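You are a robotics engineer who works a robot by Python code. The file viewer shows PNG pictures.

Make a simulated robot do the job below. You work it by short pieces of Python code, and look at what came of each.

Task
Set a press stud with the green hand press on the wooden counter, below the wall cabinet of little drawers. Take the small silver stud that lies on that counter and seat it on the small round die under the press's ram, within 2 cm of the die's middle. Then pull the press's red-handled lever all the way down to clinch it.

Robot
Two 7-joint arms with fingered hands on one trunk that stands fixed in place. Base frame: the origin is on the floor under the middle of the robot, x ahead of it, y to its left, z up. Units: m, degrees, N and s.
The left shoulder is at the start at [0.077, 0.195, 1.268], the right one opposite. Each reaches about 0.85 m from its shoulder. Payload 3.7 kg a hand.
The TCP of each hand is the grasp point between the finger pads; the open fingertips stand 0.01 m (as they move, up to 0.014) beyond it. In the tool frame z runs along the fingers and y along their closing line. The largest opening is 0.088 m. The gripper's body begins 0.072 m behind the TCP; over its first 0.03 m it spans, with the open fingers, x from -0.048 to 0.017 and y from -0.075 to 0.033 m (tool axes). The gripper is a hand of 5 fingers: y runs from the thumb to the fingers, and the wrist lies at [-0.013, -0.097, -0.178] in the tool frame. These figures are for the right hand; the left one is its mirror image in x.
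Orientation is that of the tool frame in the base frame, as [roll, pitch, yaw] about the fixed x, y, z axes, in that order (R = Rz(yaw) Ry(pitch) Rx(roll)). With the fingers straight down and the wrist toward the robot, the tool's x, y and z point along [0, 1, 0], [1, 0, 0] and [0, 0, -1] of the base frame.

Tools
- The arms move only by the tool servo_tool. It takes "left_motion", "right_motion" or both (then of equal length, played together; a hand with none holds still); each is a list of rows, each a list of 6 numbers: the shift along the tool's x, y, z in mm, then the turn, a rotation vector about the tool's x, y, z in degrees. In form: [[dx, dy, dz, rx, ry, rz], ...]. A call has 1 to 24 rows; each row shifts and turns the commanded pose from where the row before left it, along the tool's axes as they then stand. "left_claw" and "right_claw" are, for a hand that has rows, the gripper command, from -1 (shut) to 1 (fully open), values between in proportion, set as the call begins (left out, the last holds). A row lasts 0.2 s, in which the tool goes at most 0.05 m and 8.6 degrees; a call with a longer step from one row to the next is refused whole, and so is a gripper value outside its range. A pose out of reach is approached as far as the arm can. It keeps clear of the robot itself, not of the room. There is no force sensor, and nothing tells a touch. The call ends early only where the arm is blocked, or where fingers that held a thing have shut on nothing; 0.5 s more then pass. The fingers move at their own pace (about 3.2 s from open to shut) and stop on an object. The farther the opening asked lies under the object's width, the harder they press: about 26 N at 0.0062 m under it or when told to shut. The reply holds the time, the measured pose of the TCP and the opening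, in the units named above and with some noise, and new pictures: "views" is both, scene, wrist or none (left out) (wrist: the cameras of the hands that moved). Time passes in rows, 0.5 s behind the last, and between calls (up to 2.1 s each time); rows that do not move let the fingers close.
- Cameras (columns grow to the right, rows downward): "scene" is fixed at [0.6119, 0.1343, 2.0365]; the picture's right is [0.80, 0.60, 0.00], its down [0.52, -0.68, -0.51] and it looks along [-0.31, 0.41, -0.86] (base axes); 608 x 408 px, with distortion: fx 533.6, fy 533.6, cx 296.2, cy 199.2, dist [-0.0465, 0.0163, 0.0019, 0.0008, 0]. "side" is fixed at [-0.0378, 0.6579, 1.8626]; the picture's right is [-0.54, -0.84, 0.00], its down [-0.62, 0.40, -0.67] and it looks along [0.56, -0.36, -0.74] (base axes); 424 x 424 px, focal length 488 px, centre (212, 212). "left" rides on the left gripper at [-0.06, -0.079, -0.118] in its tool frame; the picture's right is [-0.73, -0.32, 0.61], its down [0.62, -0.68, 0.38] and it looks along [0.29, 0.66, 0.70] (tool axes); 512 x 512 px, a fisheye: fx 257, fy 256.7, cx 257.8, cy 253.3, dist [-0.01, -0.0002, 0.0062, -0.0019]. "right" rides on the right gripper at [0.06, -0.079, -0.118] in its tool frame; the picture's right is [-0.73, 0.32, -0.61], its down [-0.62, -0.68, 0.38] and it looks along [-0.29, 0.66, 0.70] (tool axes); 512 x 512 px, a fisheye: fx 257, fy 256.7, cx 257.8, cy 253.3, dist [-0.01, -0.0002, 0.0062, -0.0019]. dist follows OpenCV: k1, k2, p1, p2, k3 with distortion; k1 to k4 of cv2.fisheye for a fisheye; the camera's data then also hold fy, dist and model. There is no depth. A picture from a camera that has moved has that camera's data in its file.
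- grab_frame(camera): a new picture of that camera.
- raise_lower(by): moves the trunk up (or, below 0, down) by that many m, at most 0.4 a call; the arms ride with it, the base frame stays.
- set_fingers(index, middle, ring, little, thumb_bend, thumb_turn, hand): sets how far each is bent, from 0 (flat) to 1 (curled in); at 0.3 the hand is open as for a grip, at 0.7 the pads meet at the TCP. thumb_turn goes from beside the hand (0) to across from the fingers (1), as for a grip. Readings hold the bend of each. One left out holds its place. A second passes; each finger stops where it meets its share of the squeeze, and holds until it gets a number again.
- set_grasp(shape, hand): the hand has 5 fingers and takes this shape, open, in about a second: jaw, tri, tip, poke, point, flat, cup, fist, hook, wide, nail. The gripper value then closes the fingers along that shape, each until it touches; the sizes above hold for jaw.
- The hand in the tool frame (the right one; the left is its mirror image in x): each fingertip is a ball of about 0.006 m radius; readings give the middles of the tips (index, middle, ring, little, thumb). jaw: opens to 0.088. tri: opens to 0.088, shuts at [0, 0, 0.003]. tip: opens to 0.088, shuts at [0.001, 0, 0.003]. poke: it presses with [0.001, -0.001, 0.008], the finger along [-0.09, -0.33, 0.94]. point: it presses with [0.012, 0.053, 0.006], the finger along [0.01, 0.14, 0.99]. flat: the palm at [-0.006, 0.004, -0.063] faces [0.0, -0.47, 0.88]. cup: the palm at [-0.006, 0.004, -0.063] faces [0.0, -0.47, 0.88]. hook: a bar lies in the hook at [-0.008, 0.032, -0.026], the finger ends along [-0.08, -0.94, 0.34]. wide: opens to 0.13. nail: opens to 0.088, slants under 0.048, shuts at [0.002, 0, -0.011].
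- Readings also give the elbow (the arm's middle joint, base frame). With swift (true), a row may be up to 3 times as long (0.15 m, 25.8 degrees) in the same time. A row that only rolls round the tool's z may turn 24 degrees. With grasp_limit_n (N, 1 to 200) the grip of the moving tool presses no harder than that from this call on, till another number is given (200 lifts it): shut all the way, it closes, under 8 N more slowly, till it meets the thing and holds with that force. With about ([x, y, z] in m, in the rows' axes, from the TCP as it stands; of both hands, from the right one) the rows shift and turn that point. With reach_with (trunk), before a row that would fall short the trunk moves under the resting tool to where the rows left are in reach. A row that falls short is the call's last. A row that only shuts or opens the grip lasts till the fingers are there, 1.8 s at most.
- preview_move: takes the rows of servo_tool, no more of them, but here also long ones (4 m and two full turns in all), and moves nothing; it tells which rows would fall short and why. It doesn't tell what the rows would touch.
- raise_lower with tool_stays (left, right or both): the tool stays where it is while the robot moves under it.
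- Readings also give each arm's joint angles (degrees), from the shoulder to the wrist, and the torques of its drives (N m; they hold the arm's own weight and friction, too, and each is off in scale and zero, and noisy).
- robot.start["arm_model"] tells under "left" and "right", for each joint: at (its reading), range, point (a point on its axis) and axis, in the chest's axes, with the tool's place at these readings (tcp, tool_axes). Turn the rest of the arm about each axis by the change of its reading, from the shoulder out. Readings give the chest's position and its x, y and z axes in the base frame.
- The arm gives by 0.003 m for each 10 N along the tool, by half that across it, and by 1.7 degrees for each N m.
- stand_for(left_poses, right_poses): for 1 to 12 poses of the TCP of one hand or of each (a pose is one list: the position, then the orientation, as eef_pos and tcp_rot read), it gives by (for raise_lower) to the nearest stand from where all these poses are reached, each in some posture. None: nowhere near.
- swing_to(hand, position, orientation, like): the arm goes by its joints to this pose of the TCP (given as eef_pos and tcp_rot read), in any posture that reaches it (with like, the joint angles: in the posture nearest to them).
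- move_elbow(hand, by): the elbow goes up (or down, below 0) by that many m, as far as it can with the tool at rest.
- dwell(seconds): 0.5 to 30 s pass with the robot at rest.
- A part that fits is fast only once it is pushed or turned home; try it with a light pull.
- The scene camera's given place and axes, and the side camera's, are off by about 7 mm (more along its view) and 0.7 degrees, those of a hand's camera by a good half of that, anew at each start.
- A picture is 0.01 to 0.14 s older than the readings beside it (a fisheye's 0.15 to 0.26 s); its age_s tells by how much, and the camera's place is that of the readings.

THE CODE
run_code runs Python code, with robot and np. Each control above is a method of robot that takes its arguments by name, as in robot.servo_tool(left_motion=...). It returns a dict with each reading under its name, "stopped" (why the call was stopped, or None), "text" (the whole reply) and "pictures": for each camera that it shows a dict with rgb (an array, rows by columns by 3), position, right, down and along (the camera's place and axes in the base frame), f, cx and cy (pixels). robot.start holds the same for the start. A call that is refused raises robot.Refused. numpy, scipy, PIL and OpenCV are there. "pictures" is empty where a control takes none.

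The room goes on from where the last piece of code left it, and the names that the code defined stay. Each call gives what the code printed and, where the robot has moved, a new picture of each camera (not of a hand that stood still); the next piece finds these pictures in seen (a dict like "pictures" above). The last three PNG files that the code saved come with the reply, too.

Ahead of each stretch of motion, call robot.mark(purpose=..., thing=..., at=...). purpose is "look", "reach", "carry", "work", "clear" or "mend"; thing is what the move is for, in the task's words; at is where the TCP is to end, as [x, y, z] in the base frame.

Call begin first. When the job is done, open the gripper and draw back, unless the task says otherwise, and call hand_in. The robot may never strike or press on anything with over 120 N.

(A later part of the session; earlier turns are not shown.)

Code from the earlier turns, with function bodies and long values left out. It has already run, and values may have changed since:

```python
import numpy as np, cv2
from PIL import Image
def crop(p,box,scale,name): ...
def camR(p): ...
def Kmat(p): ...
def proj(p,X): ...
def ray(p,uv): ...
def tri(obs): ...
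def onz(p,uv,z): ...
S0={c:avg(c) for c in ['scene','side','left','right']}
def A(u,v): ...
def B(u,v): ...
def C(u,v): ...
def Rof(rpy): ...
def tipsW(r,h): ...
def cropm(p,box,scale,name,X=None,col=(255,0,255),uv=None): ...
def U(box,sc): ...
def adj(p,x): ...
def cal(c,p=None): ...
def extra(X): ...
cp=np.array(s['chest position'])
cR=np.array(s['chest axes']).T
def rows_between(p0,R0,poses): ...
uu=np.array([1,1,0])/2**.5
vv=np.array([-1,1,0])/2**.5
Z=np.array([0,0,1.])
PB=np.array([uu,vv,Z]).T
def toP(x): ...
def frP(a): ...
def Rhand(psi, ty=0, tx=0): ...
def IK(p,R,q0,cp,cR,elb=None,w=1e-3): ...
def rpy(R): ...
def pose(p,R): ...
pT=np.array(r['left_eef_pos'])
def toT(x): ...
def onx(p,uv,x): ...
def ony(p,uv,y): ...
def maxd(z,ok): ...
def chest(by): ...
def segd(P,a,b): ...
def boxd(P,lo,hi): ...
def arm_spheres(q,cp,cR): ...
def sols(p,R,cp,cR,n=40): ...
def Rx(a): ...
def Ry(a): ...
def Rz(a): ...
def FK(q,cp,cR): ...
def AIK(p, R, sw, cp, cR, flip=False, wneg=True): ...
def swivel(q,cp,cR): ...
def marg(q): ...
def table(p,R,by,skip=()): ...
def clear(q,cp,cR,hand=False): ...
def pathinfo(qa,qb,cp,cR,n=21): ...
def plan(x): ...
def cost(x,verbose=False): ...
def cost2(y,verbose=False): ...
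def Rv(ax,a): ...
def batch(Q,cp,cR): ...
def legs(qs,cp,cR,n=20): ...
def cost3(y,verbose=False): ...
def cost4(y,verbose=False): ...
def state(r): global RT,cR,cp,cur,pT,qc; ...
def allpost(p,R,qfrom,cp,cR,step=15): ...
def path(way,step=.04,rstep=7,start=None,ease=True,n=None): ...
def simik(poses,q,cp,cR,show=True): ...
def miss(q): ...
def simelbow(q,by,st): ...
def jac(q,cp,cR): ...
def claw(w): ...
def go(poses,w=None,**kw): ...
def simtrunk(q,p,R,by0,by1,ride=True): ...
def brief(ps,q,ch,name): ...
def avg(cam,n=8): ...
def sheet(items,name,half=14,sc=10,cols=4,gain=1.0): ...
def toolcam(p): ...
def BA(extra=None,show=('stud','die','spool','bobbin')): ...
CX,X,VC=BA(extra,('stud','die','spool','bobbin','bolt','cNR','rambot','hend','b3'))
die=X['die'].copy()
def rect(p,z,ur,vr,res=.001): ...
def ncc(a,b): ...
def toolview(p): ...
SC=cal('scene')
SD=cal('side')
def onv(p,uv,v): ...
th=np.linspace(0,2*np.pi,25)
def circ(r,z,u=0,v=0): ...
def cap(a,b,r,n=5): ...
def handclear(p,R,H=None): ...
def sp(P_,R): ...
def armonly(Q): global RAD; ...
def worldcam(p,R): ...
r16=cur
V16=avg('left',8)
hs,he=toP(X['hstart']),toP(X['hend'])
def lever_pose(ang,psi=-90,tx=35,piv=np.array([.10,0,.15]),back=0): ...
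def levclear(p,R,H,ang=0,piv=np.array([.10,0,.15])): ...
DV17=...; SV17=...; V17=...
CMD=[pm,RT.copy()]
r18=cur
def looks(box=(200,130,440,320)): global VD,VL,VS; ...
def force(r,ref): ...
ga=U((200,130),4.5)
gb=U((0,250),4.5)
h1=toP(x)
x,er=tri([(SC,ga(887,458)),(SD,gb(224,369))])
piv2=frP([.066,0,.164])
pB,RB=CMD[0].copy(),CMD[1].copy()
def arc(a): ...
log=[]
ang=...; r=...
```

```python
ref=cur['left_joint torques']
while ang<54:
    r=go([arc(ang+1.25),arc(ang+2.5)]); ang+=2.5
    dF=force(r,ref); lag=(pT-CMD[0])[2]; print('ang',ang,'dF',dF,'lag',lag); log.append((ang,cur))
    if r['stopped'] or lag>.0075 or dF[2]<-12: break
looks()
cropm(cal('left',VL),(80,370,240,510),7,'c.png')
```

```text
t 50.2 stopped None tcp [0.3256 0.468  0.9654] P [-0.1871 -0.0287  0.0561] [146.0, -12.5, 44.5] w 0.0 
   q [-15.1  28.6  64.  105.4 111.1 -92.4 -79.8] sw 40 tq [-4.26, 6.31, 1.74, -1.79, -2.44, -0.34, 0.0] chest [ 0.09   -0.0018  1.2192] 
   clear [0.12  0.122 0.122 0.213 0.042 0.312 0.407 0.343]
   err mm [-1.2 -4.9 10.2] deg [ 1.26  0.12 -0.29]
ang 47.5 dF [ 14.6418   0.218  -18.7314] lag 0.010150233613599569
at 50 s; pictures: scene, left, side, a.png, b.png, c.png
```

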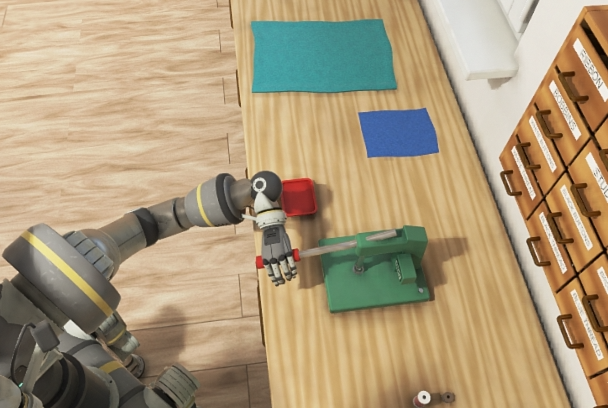

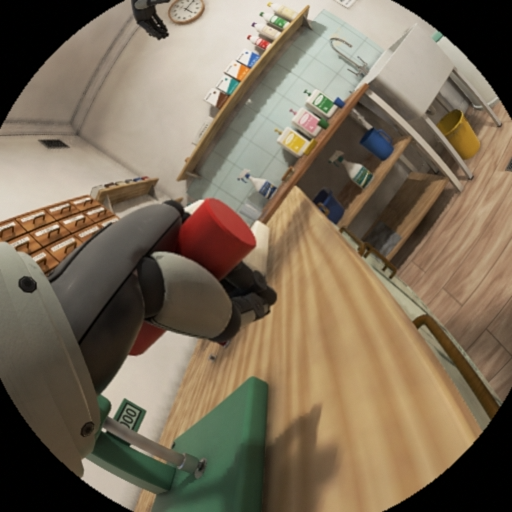

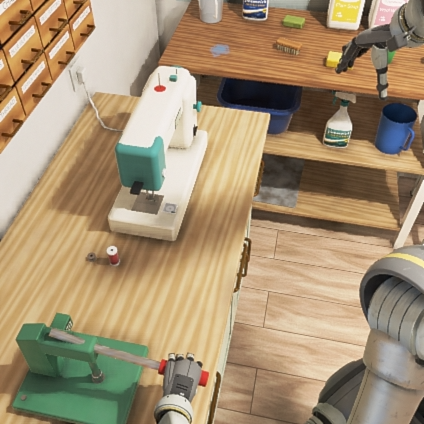

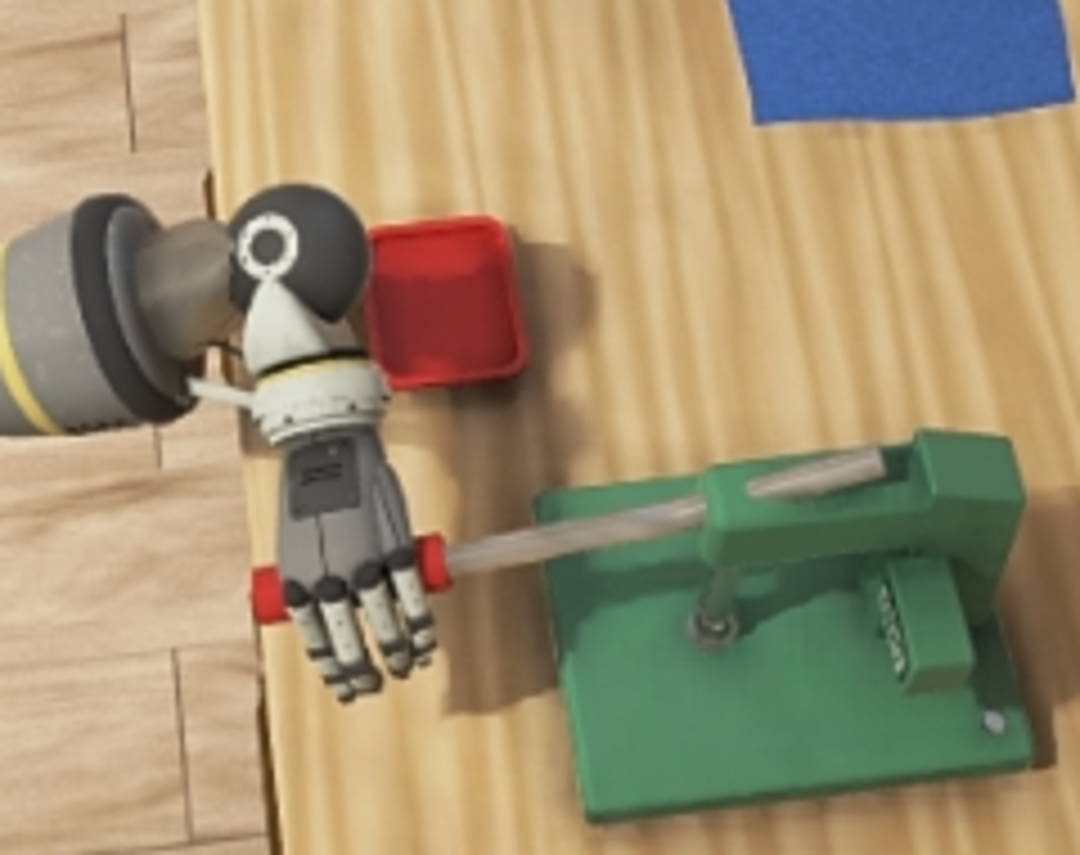

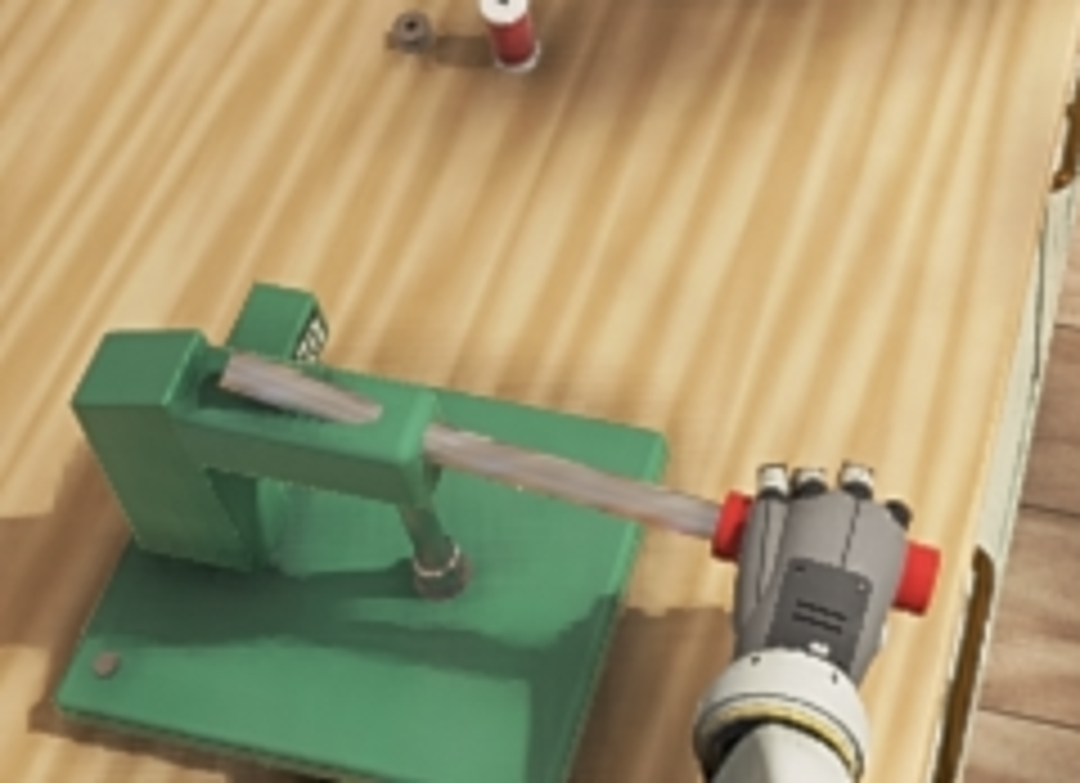

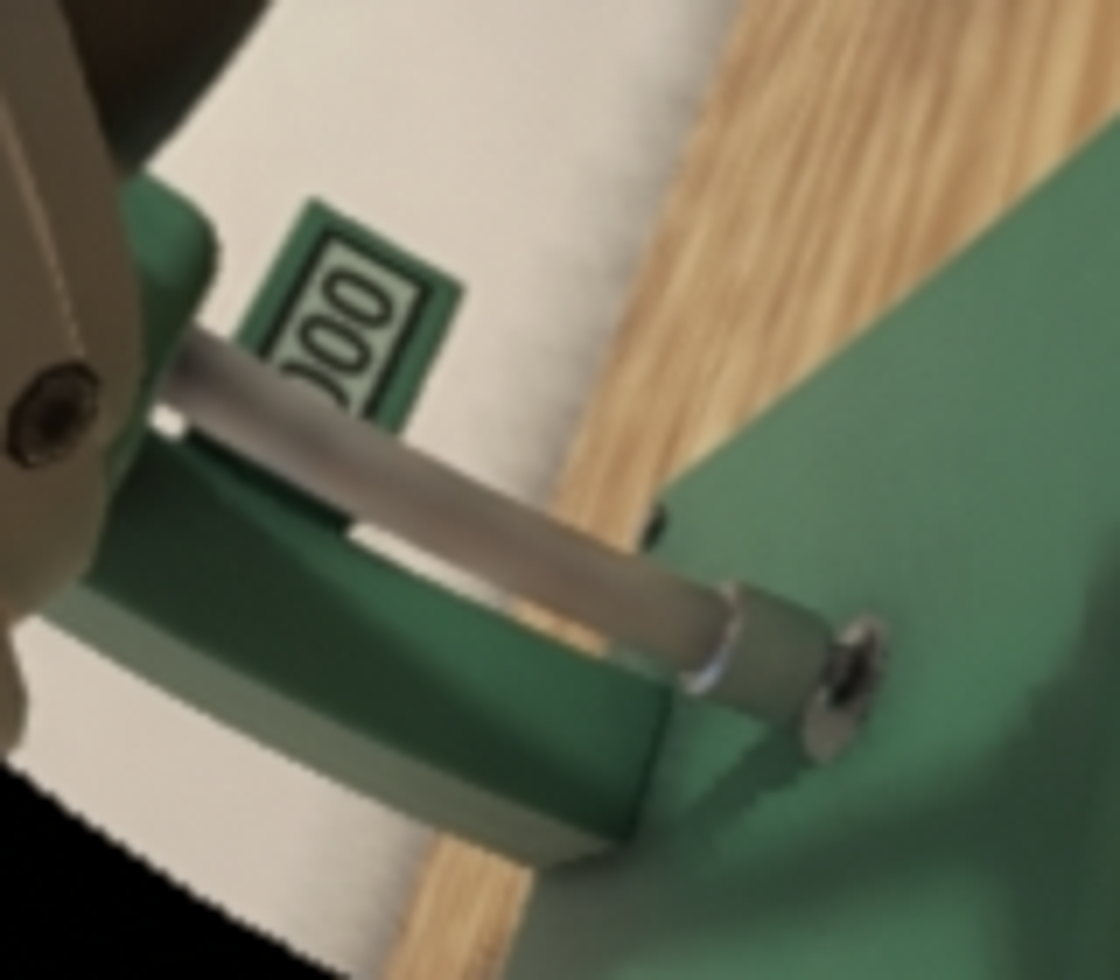

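```python
VSa,VDa=VS,VD
r=go([arc(ang+1),arc(ang+2),arc(ang+2),arc(ang+2),arc(ang+2)]); ang+=2
print('dF',force(r,ref),'vs free',force(r,[.5,13,5.8,6.5,0,0,0]))
looks()
cropm(cal('left',VL),(80,370,240,510),7,'c.png')
def rodshift(p,q,box):
    a=cv2.cvtColor(p['rgb'],cv2.COLOR_RGB2LAB)[box[1]:box[3],box[0]:box[2],1].astype(float); b=cv2.cvtColor(q['rgb'],cv2.COLOR_RGB2LAB)[box[1]:box[3],box[0]:box[2],1].astype(float)
    f=lambda m:(lambda w:(w.sum(1)*np.arange(len(w))).sum()/w.sum())(np.clip((m-140)/25,0,1)); return f(b)-f(a)
print(rodshift(VSa,VS,(254,248,261,275)),rodshift(VDa,VD,(203,364,212,392)))
```

```text
t 51.3 stopped None tcp [0.327  0.4694 0.9635] P [-0.1852 -0.0287  0.0542] [146.7, -14.1, 44.5] w 0.0 
   q [-15.   28.5  63.9 105.5 110.  -92.  -81.4] sw 39 tq [-5.66, 2.78, -1.04, -6.22, -3.97, -0.65, -0.45] chest [ 0.0891 -0.0034  1.2192] 
   clear [0.121 0.124 0.122 0.213 0.041 0.312 0.407 0.344]
   err mm [-2.8 -6.5 16.9] deg [ 1.45  0.88 -0.09]
dF [ 25.1424  -1.3693 -37.3483] vs free [ 23.5998   1.8183 -51.3298]
0.2765145848915491 0.2828672906265446
at 51 s; pictures: scene, side, a.png, b.png, c.png
```

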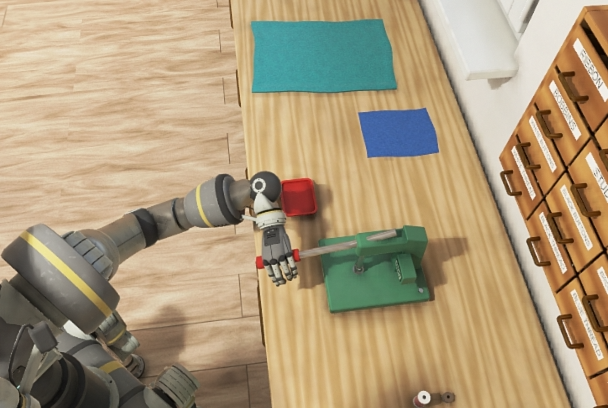

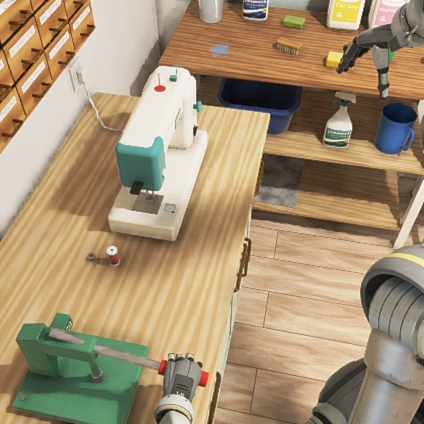

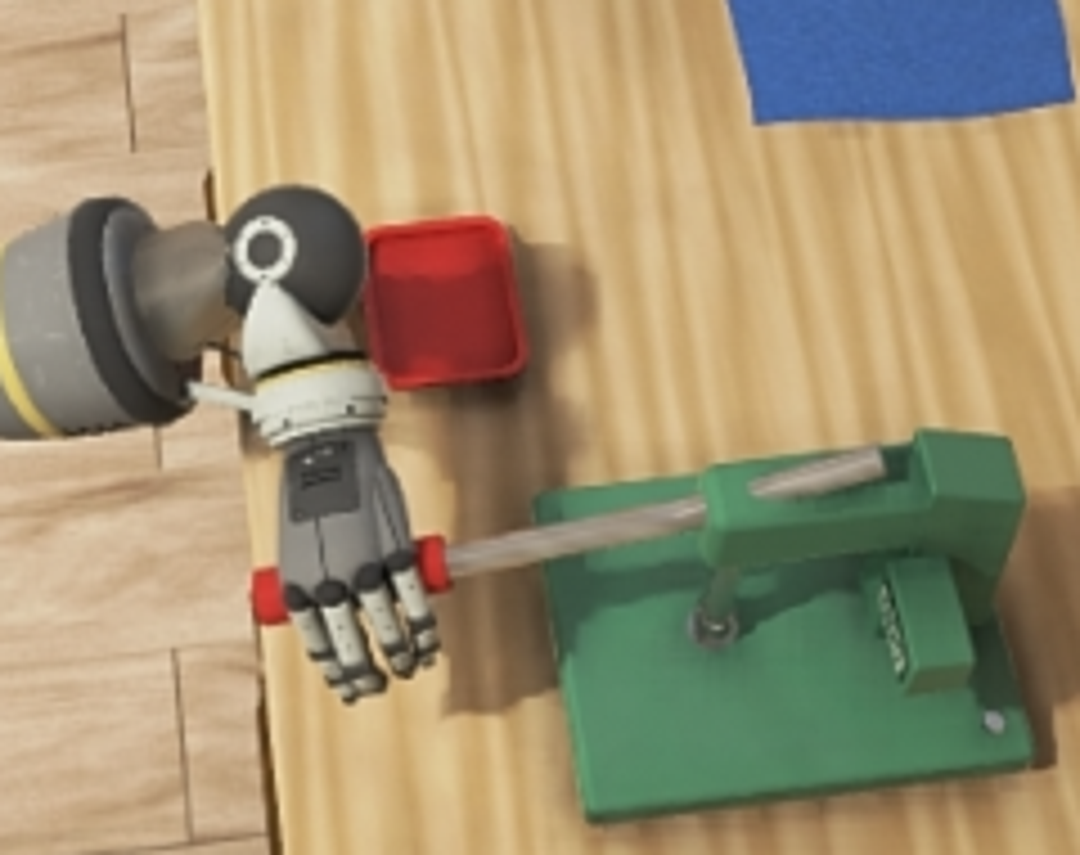

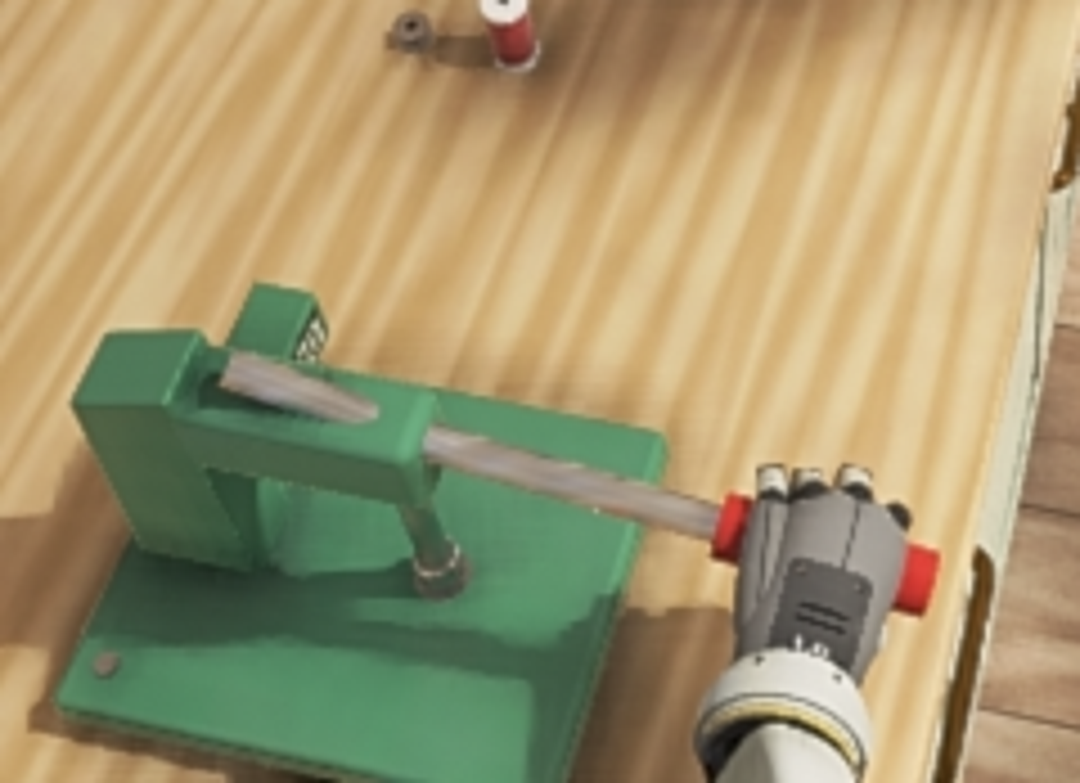

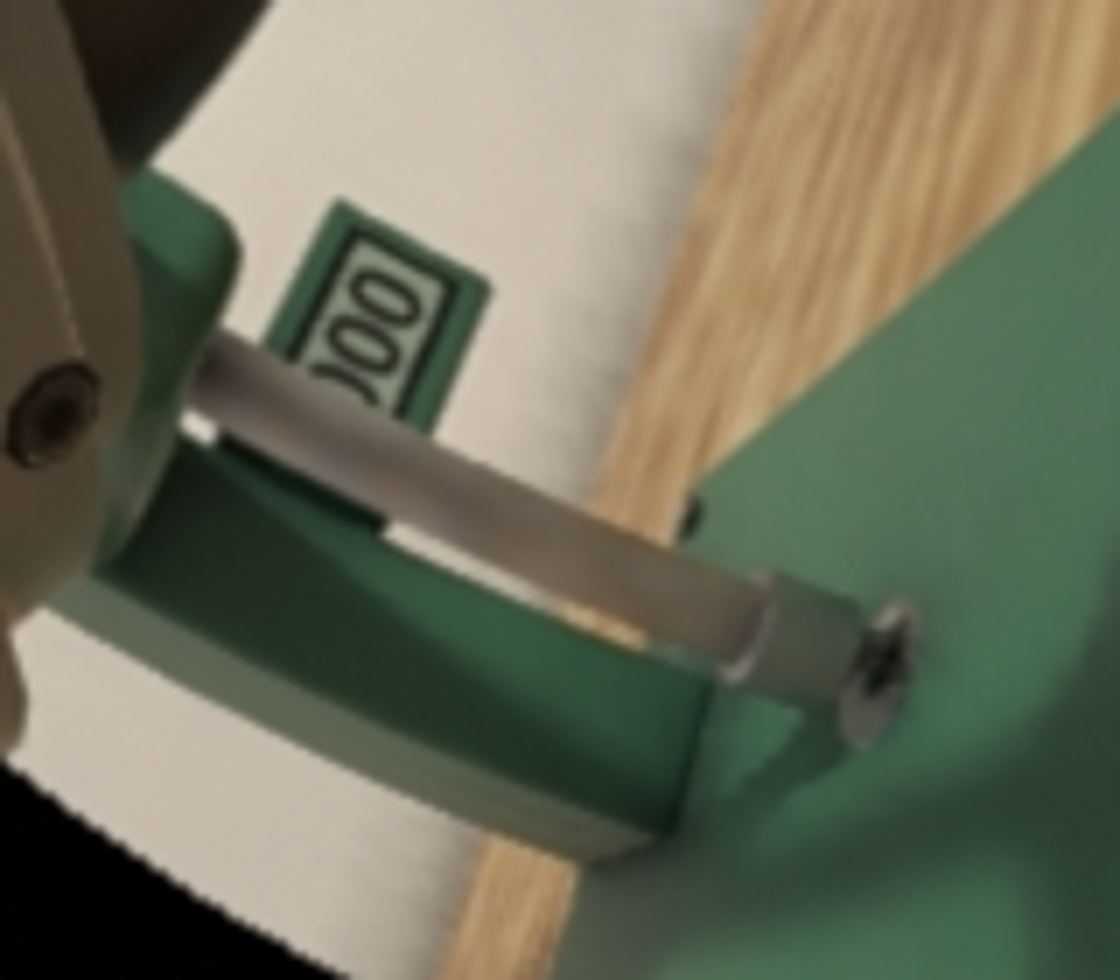

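```python
robot.mark(purpose="work",thing="red-handled lever",at=[float(a) for a in arc(0)[0]])
r=go([arc(a) for a in (48,45.5,42,38,33.5,29,24.5,20,15.5,11,7,3.5,1,0)]); ang=0
looks()
cropm(cal('left',VL),(60,370,220,510),7,'c.png')
```

```text
t 54.5 stopped None tcp [0.3223 0.4638 1.1743] P [-0.1924 -0.0294  0.265 ] [145.1, 35.6, 44.5] w 0.0 
   q [-23.9  56.3  74.7  98.9 138.8 -94.2 -18.8] sw 48 tq [1.63, 15.93, 8.32, 2.71, 0.42, 1.27, 0.5] chest [0.091  0.0002 1.219 ] 
   clear [-0.046 -0.001  0.147  0.257  0.187  0.307  0.397  0.283]
   err mm [-0.1 -4.7 -2.7] deg [ 0.2  -0.08 -0.56]
at 55 s; pictures: scene, right, left, side, a.png, b.png, c.png
```

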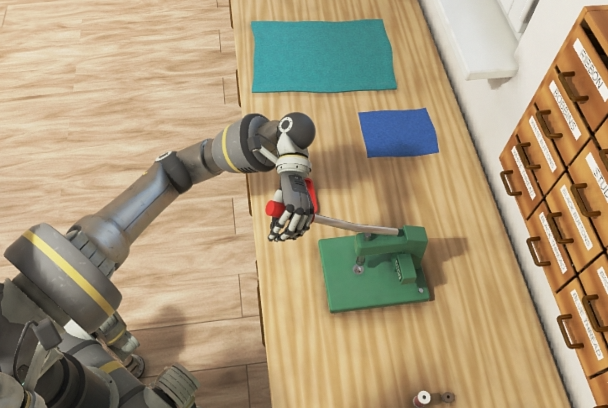

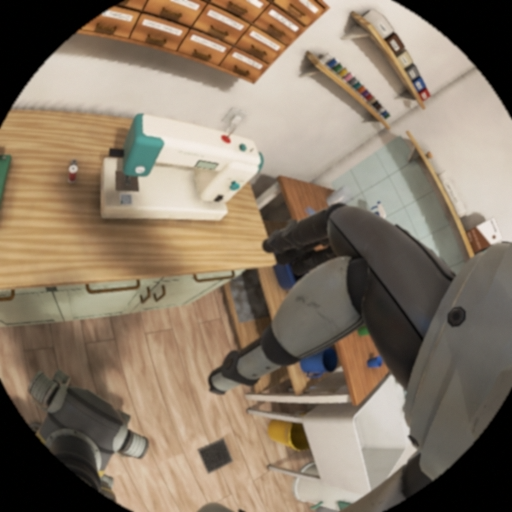

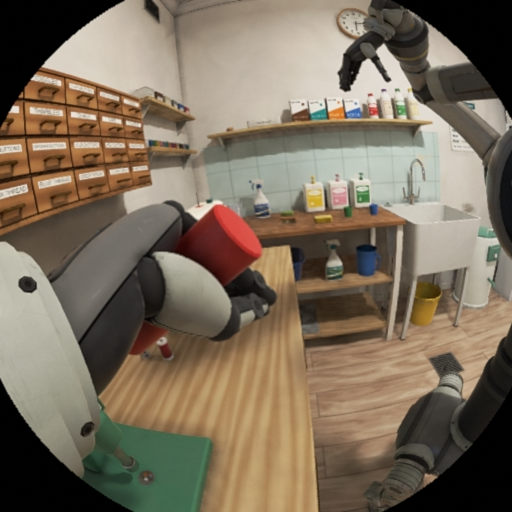

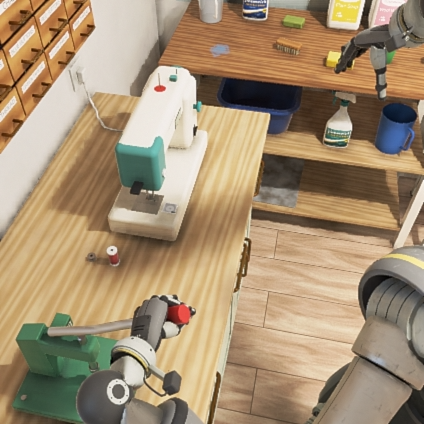

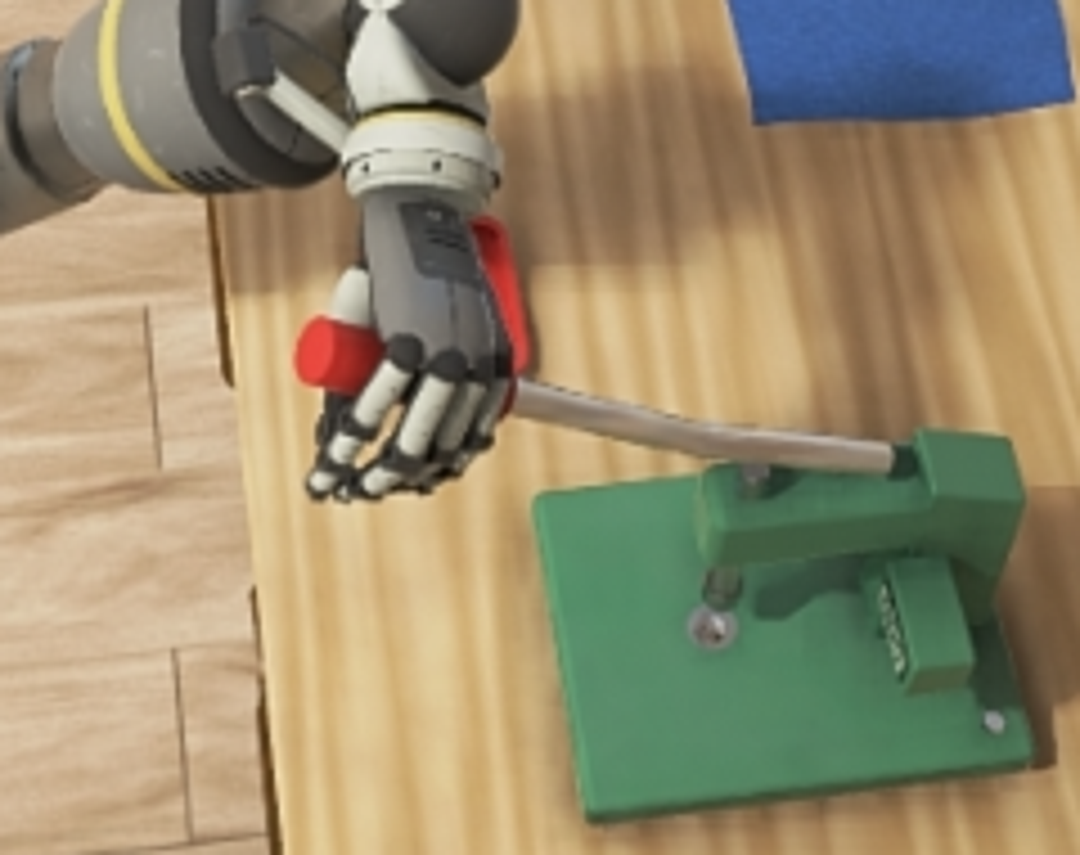

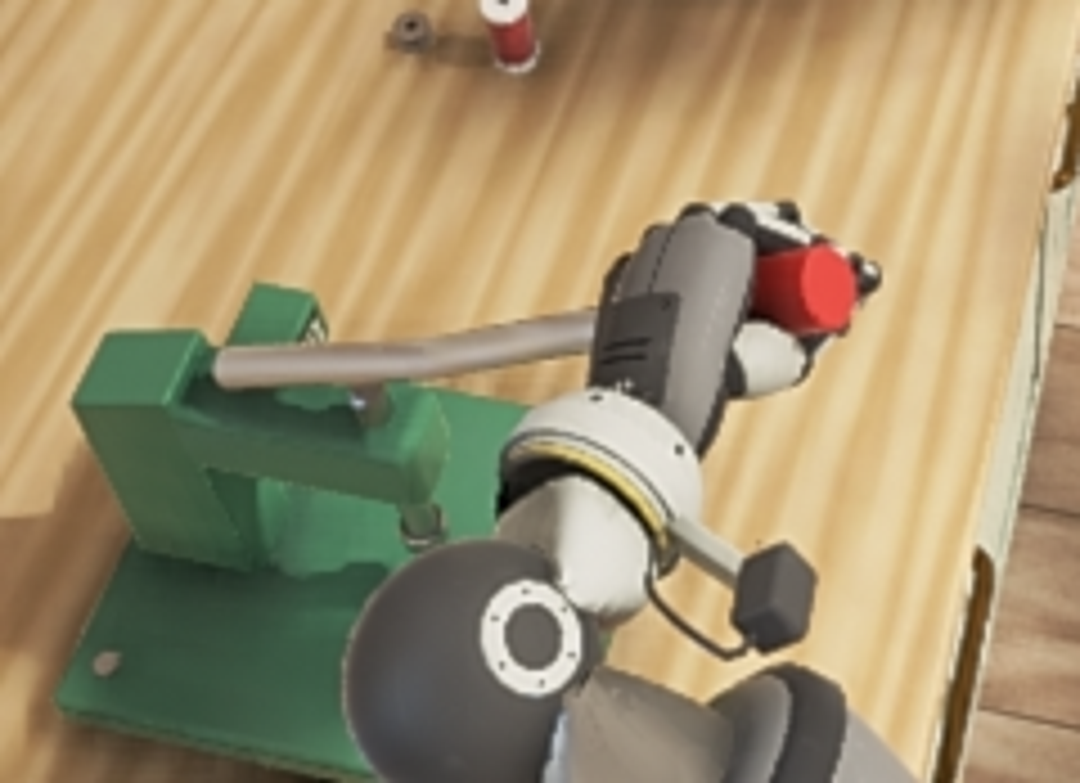

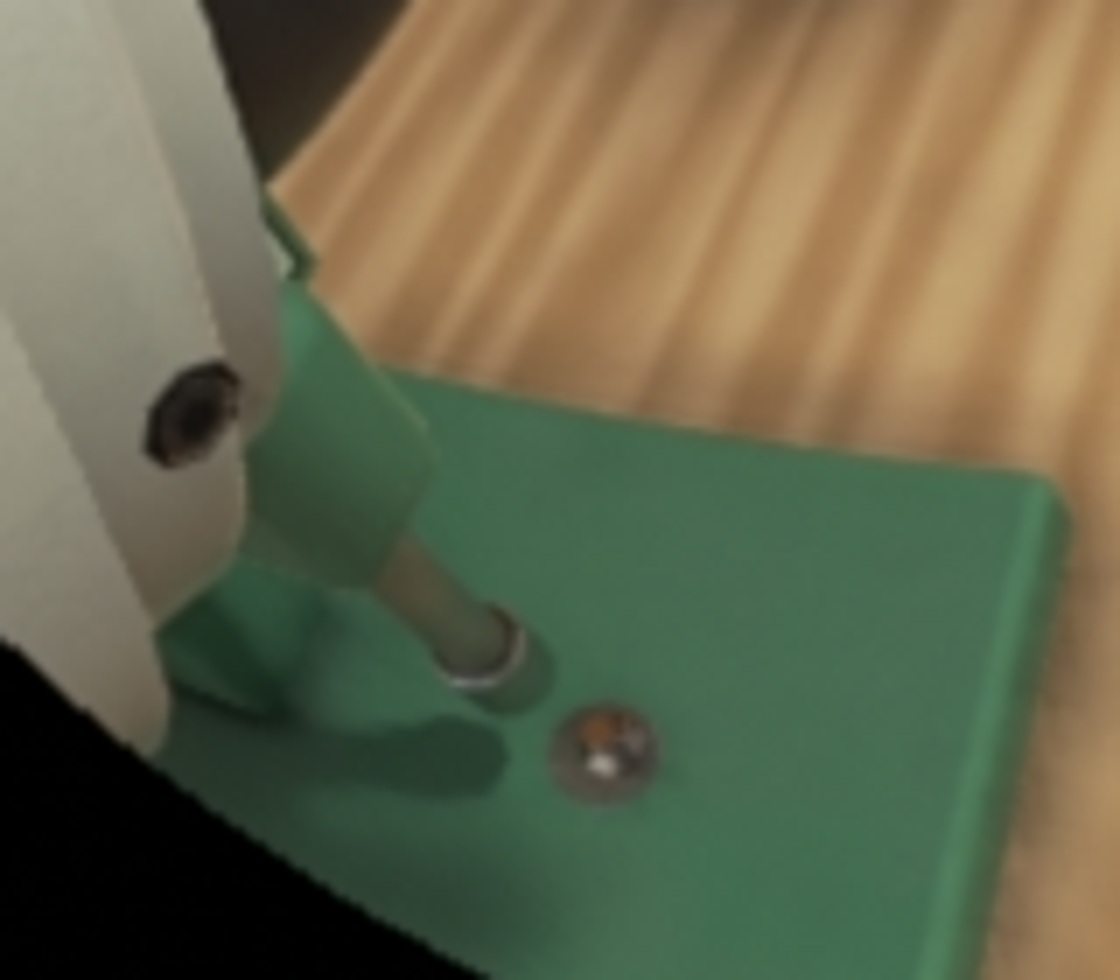

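```python
SN=avg('scene',10); DN=avg('side',10)
def strip(ims,box,sc,name):
    L=[Image.fromarray(p['rgb']).crop(box) for p in ims]; w,h=L[0].size; im=Image.new('RGB',(w*sc*len(L),h*sc))
    for i,a in enumerate(L): im.paste(a.resize((w*sc,h*sc),Image.NEAREST),(i*w*sc,0))
    im.save(name)
strip([S0['scene'],SV17,VSa,SN],(388,254,408,286),16,'a.png'); strip([S0['side'],DV17,VDa,SN],(60,314,78,334),17,'b.png')
for a,b,box in [(SV17,SN,(390,256,405,284)),(DV17,DN,(64,317,75,328))]:
    d=(b['rgb'].astype(float)-a['rgb']).mean(2)[box[1]:box[3],box[0]:box[2]]; print(np.abs(d).max(),d.std())
```

```text
2.0 0.5875562510930665
1.3333333333333333 0.5168942693259713
at 55 s; pictures: a.png, b.png
```

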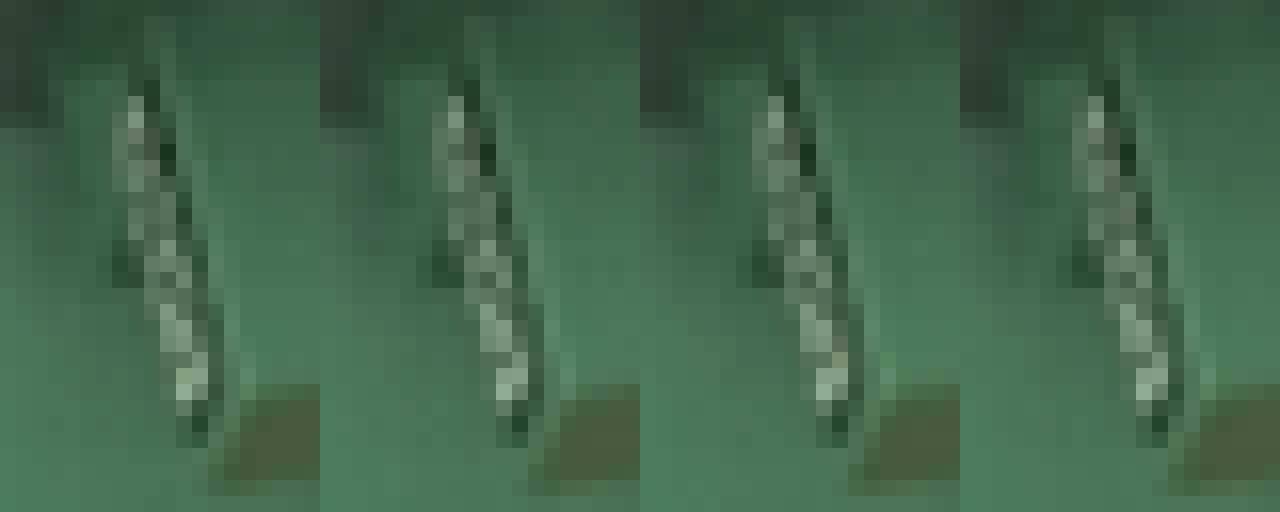

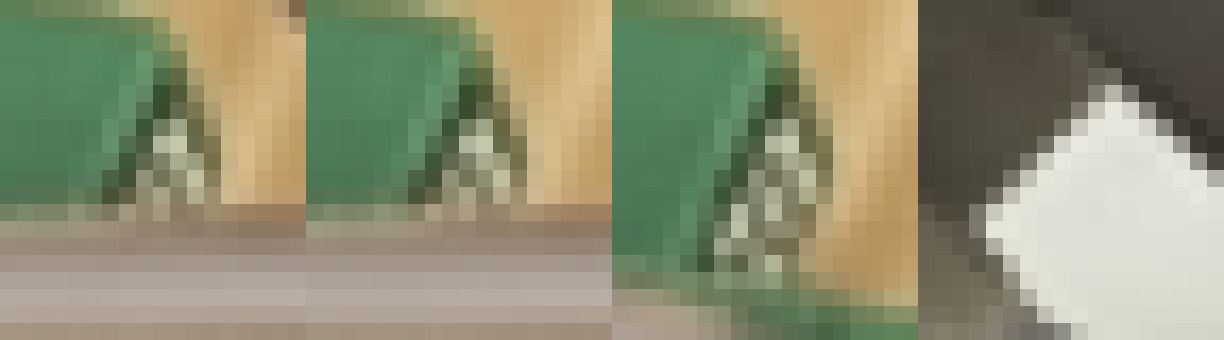

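```python
VL_top,VS_top,VD_top=VL,VS,VD
def sideview(p,name,ur=(-.26,.1),zr=(.04,.35),res=.0003,v=.0005):
    Ug,Zg=np.meshgrid(np.arange(*ur,res),np.arange(zr[1],zr[0],-res)); W=die+Ug.reshape(-1,1)*uu+v*vv+Zg.reshape(-1,1)*Z
    uv=proj(p,W).astype(np.float32); return cv2.remap(p['rgb'],uv[:,0].reshape(Ug.shape),uv[:,1].reshape(Ug.shape),cv2.INTER_CUBIC)
x,er=tri([(SC,ga(253,595)),(SD,gb(935,580))]); h2=toP(x); print(h2,er)
x,er=tri([(SC,ga(445,561)),(SD,gb(718,522))]); s2_=toP(x); print(s2_,er)
for pv_ in ([.064,0,.165],[.062,0,.166],[.06,0,.166]):
    for a,b in ((he-pv_,h2-pv_),(hs-pv_,s2_-pv_)): print(pv_,np.linalg.norm(a).round(4),np.linalg.norm(b).round(4),np.degrees(np.arctan2(a[2],-a[0])-np.arctan2(b[2],-b[0])).round(2))
Image.fromarray((sideview(SC,0)*.5+sideview(cal('scene',VSa),0)*.5).astype(np.uint8)).save('a.png')
Image.fromarray((sideview(SD,0)*.5+sideview(cal('side',VDa),0)*.5).astype(np.uint8)).save('b.png')
strip([SV17,SN],(348,258,370,280),22,'c.png')
d=(SN['rgb'].astype(float)-SV17['rgb']).mean(2)[264:275,353:364]; print(np.round(d))
```

```text
[-0.2285  0.0005  0.1017] [array([ 0.1, -0. ]), array([ 0.1, -0. ])]
[-0.1388  0.0002  0.115 ] [array([ 0.1, -0. ]), array([ 0.1, -0. ])]
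[0.064, 0, 0.165] 0.2998 0.2992 43.06
[0.064, 0, 0.165] 0.2072 0.2089 43.42
[0.062, 0, 0.166] 0.2975 0.2975 43.36
[0.062, 0, 0.166] 0.2049 0.2072 43.85
[0.06, 0, 0.166] 0.2958 0.2955 43.64
[0.06, 0, 0.166] 0.2032 0.2052 44.27
[[-1. -1. -0.  0. -1. -0.  0.  0.  0.  0.  0.]
 [-1.  0.  0.  0.  0. -1. -1. -0. -0.  1. -1.]
 [-1.  1.  1. -1. -1. -1. -1. -1.  0.  0.  1.]
 [ 1.  2.  1.  1.  1.  0. -1.  1.  2.  1.  0.]
 [ 0.  0.  4. -1.  0.  1.  0.  1.  1.  1.  0.]
 [ 2. 12. 17.  1.  1.  0. -4. -1.  0. -1. -1.]
 [ 0. 14. 24.  7.  2.  4.  1.  0. -0. -3. -1.]
 [-1.  6. 14. 12.  4.  5.  2.  1. -2. -3. -1.]
 [-1. -2.  1.  5.  1. -1. -2. -2. -2. -1.  0.]
 [ 0. -1. -1. -2. -3. -5. -5. -5. -3.  0.  0.]
 [ 0.  1.  2. -0. -1. -2. -2. -1.  0.  0.  0.]]
at 55 s; pictures: a.png, b.png, c.png
```

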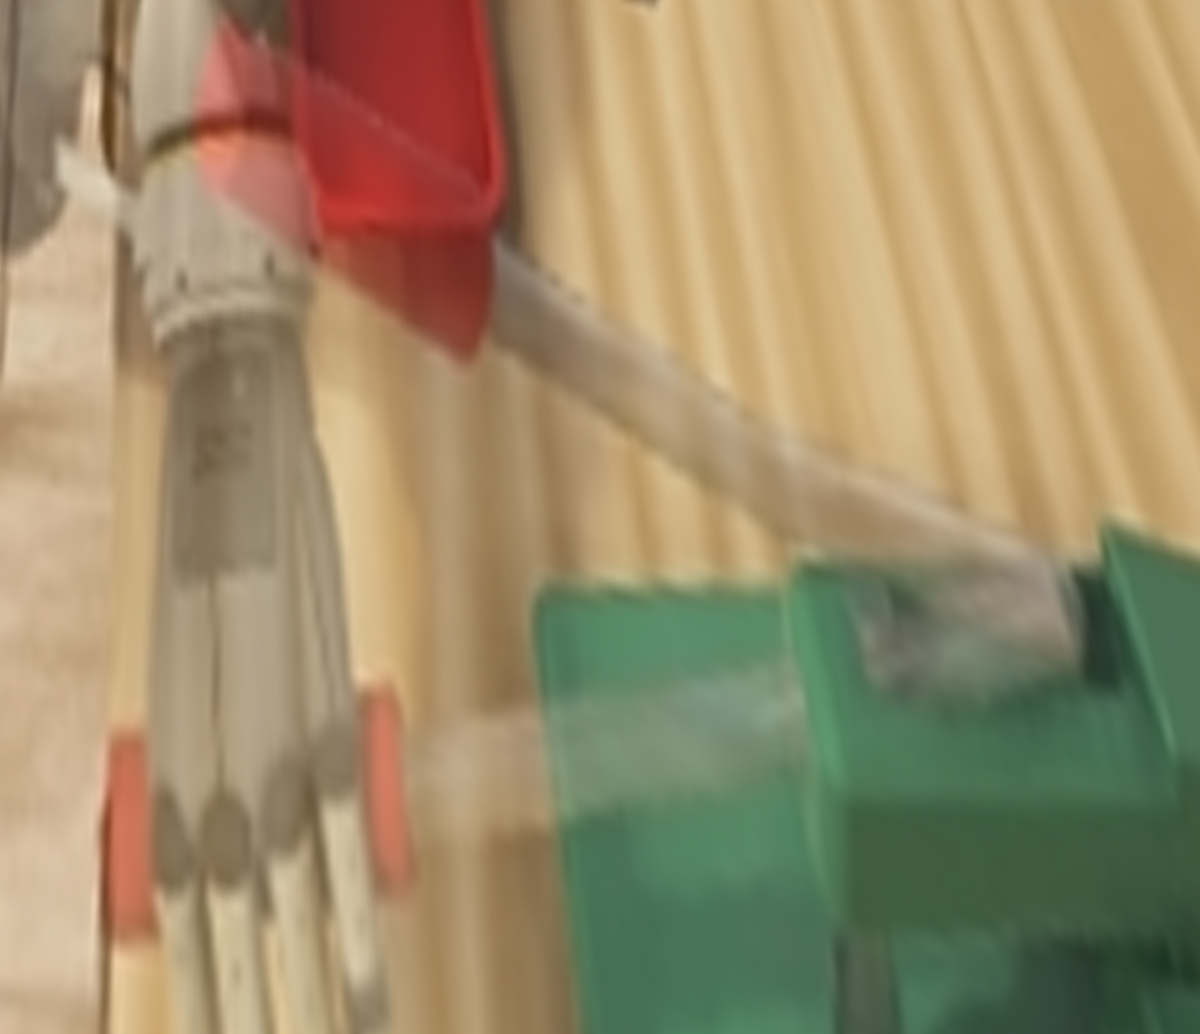

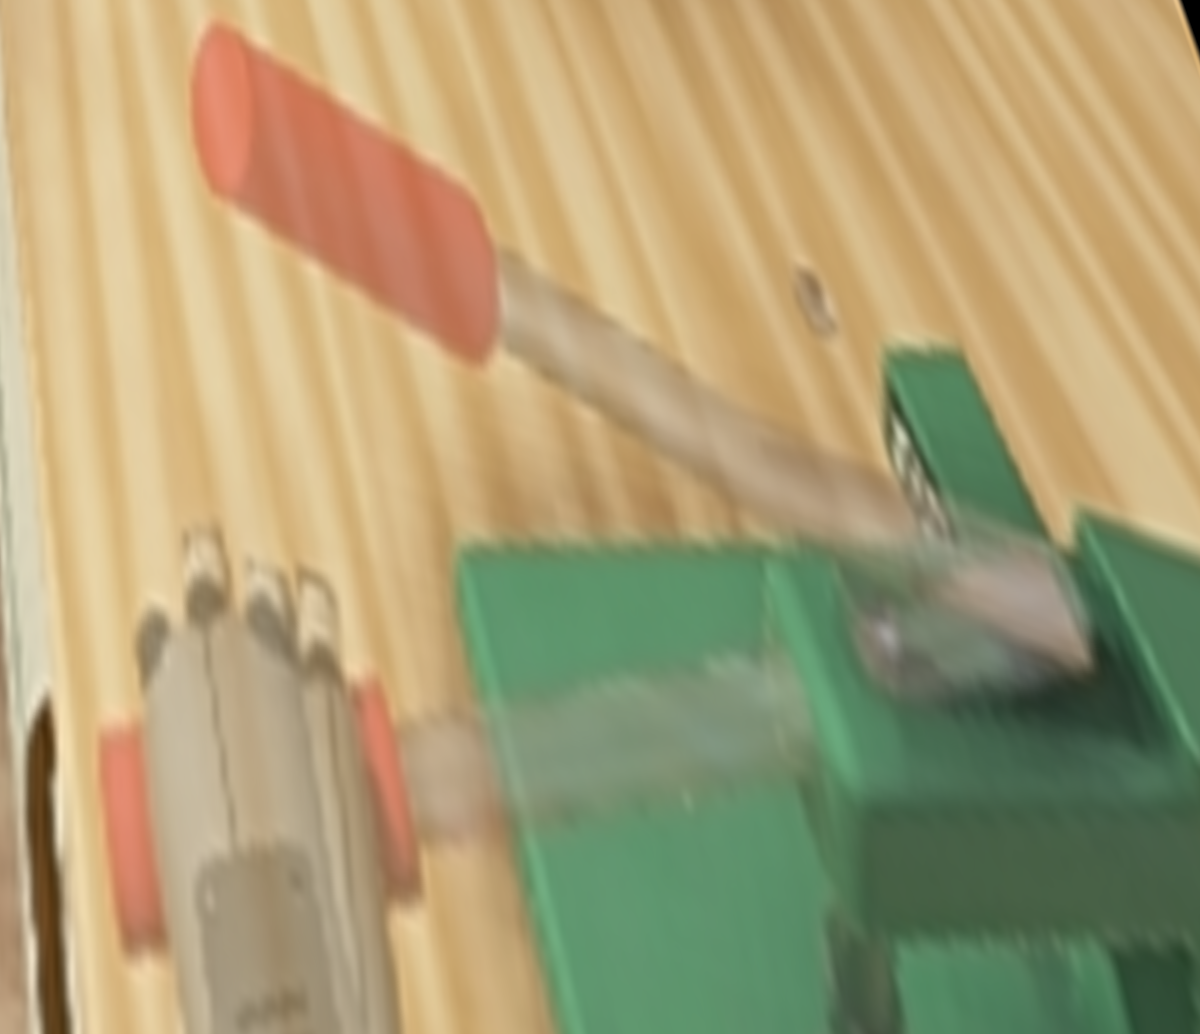

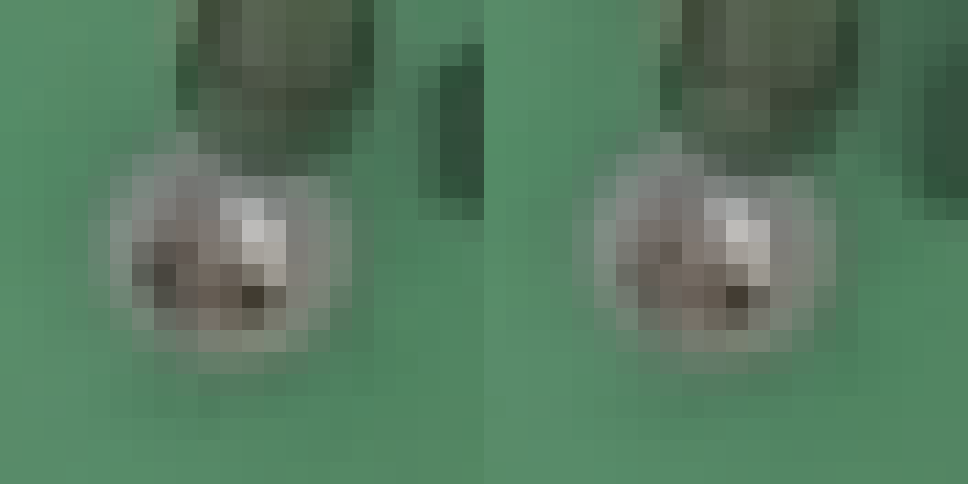

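```python
def panel(items,box,sc,name):
    ims=[]
    for p,M in items:
        cropm(p,box,sc,'t.bmp',M); ims.append(Image.open('t.bmp').copy())
    w,h=ims[0].size; im=Image.new('RGB',(w*len(ims),h))
    for i,a in enumerate(ims): im.paste(a,(i*w,0))
    im.save(name)
panel([(SD,circ(.01,.052)),(cal('side',VDa),circ(.01,.021)),(cal('side',VDa),None)],(85,358,110,390),17,'a.png')
panel([(SC,circ(.01,.052)),(cal('scene',VSa),circ(.01,.021)),(cal('scene',VSa),None)],(347,250,372,282),17,'b.png')
g16=U((170,200),6); c16=worldcam(np.array(r16['left_eef_pos']),Rof(r16['left_tcp_rot'])); c16['rgb']=toolview(V16)['rgb']
d16=onz(c16,g16(534,624),.9075); b16=onz(c16,g16(533,643),.9085); print('stud off centre',(b16-d16)@PB)
M=[d16+[.0125*np.cos(a),.0125*np.sin(a),0] for a in th]+[b16+[.0075*np.cos(a),.0075*np.sin(a),0] for a in th]+[b16+[0,0,h-.001] for h in (.004,.006,.008,.010)]+[d16+[.01*np.cos(a),.01*np.sin(a),h] for a in th for h in (.04,.052)]
cropm(c16,(195,220,295,335),9,'c.png',M)
```

```text
stud off centre [-0.0015 -0.0021  0.001 ]
at 55 s; pictures: a.png, b.png, c.png
```

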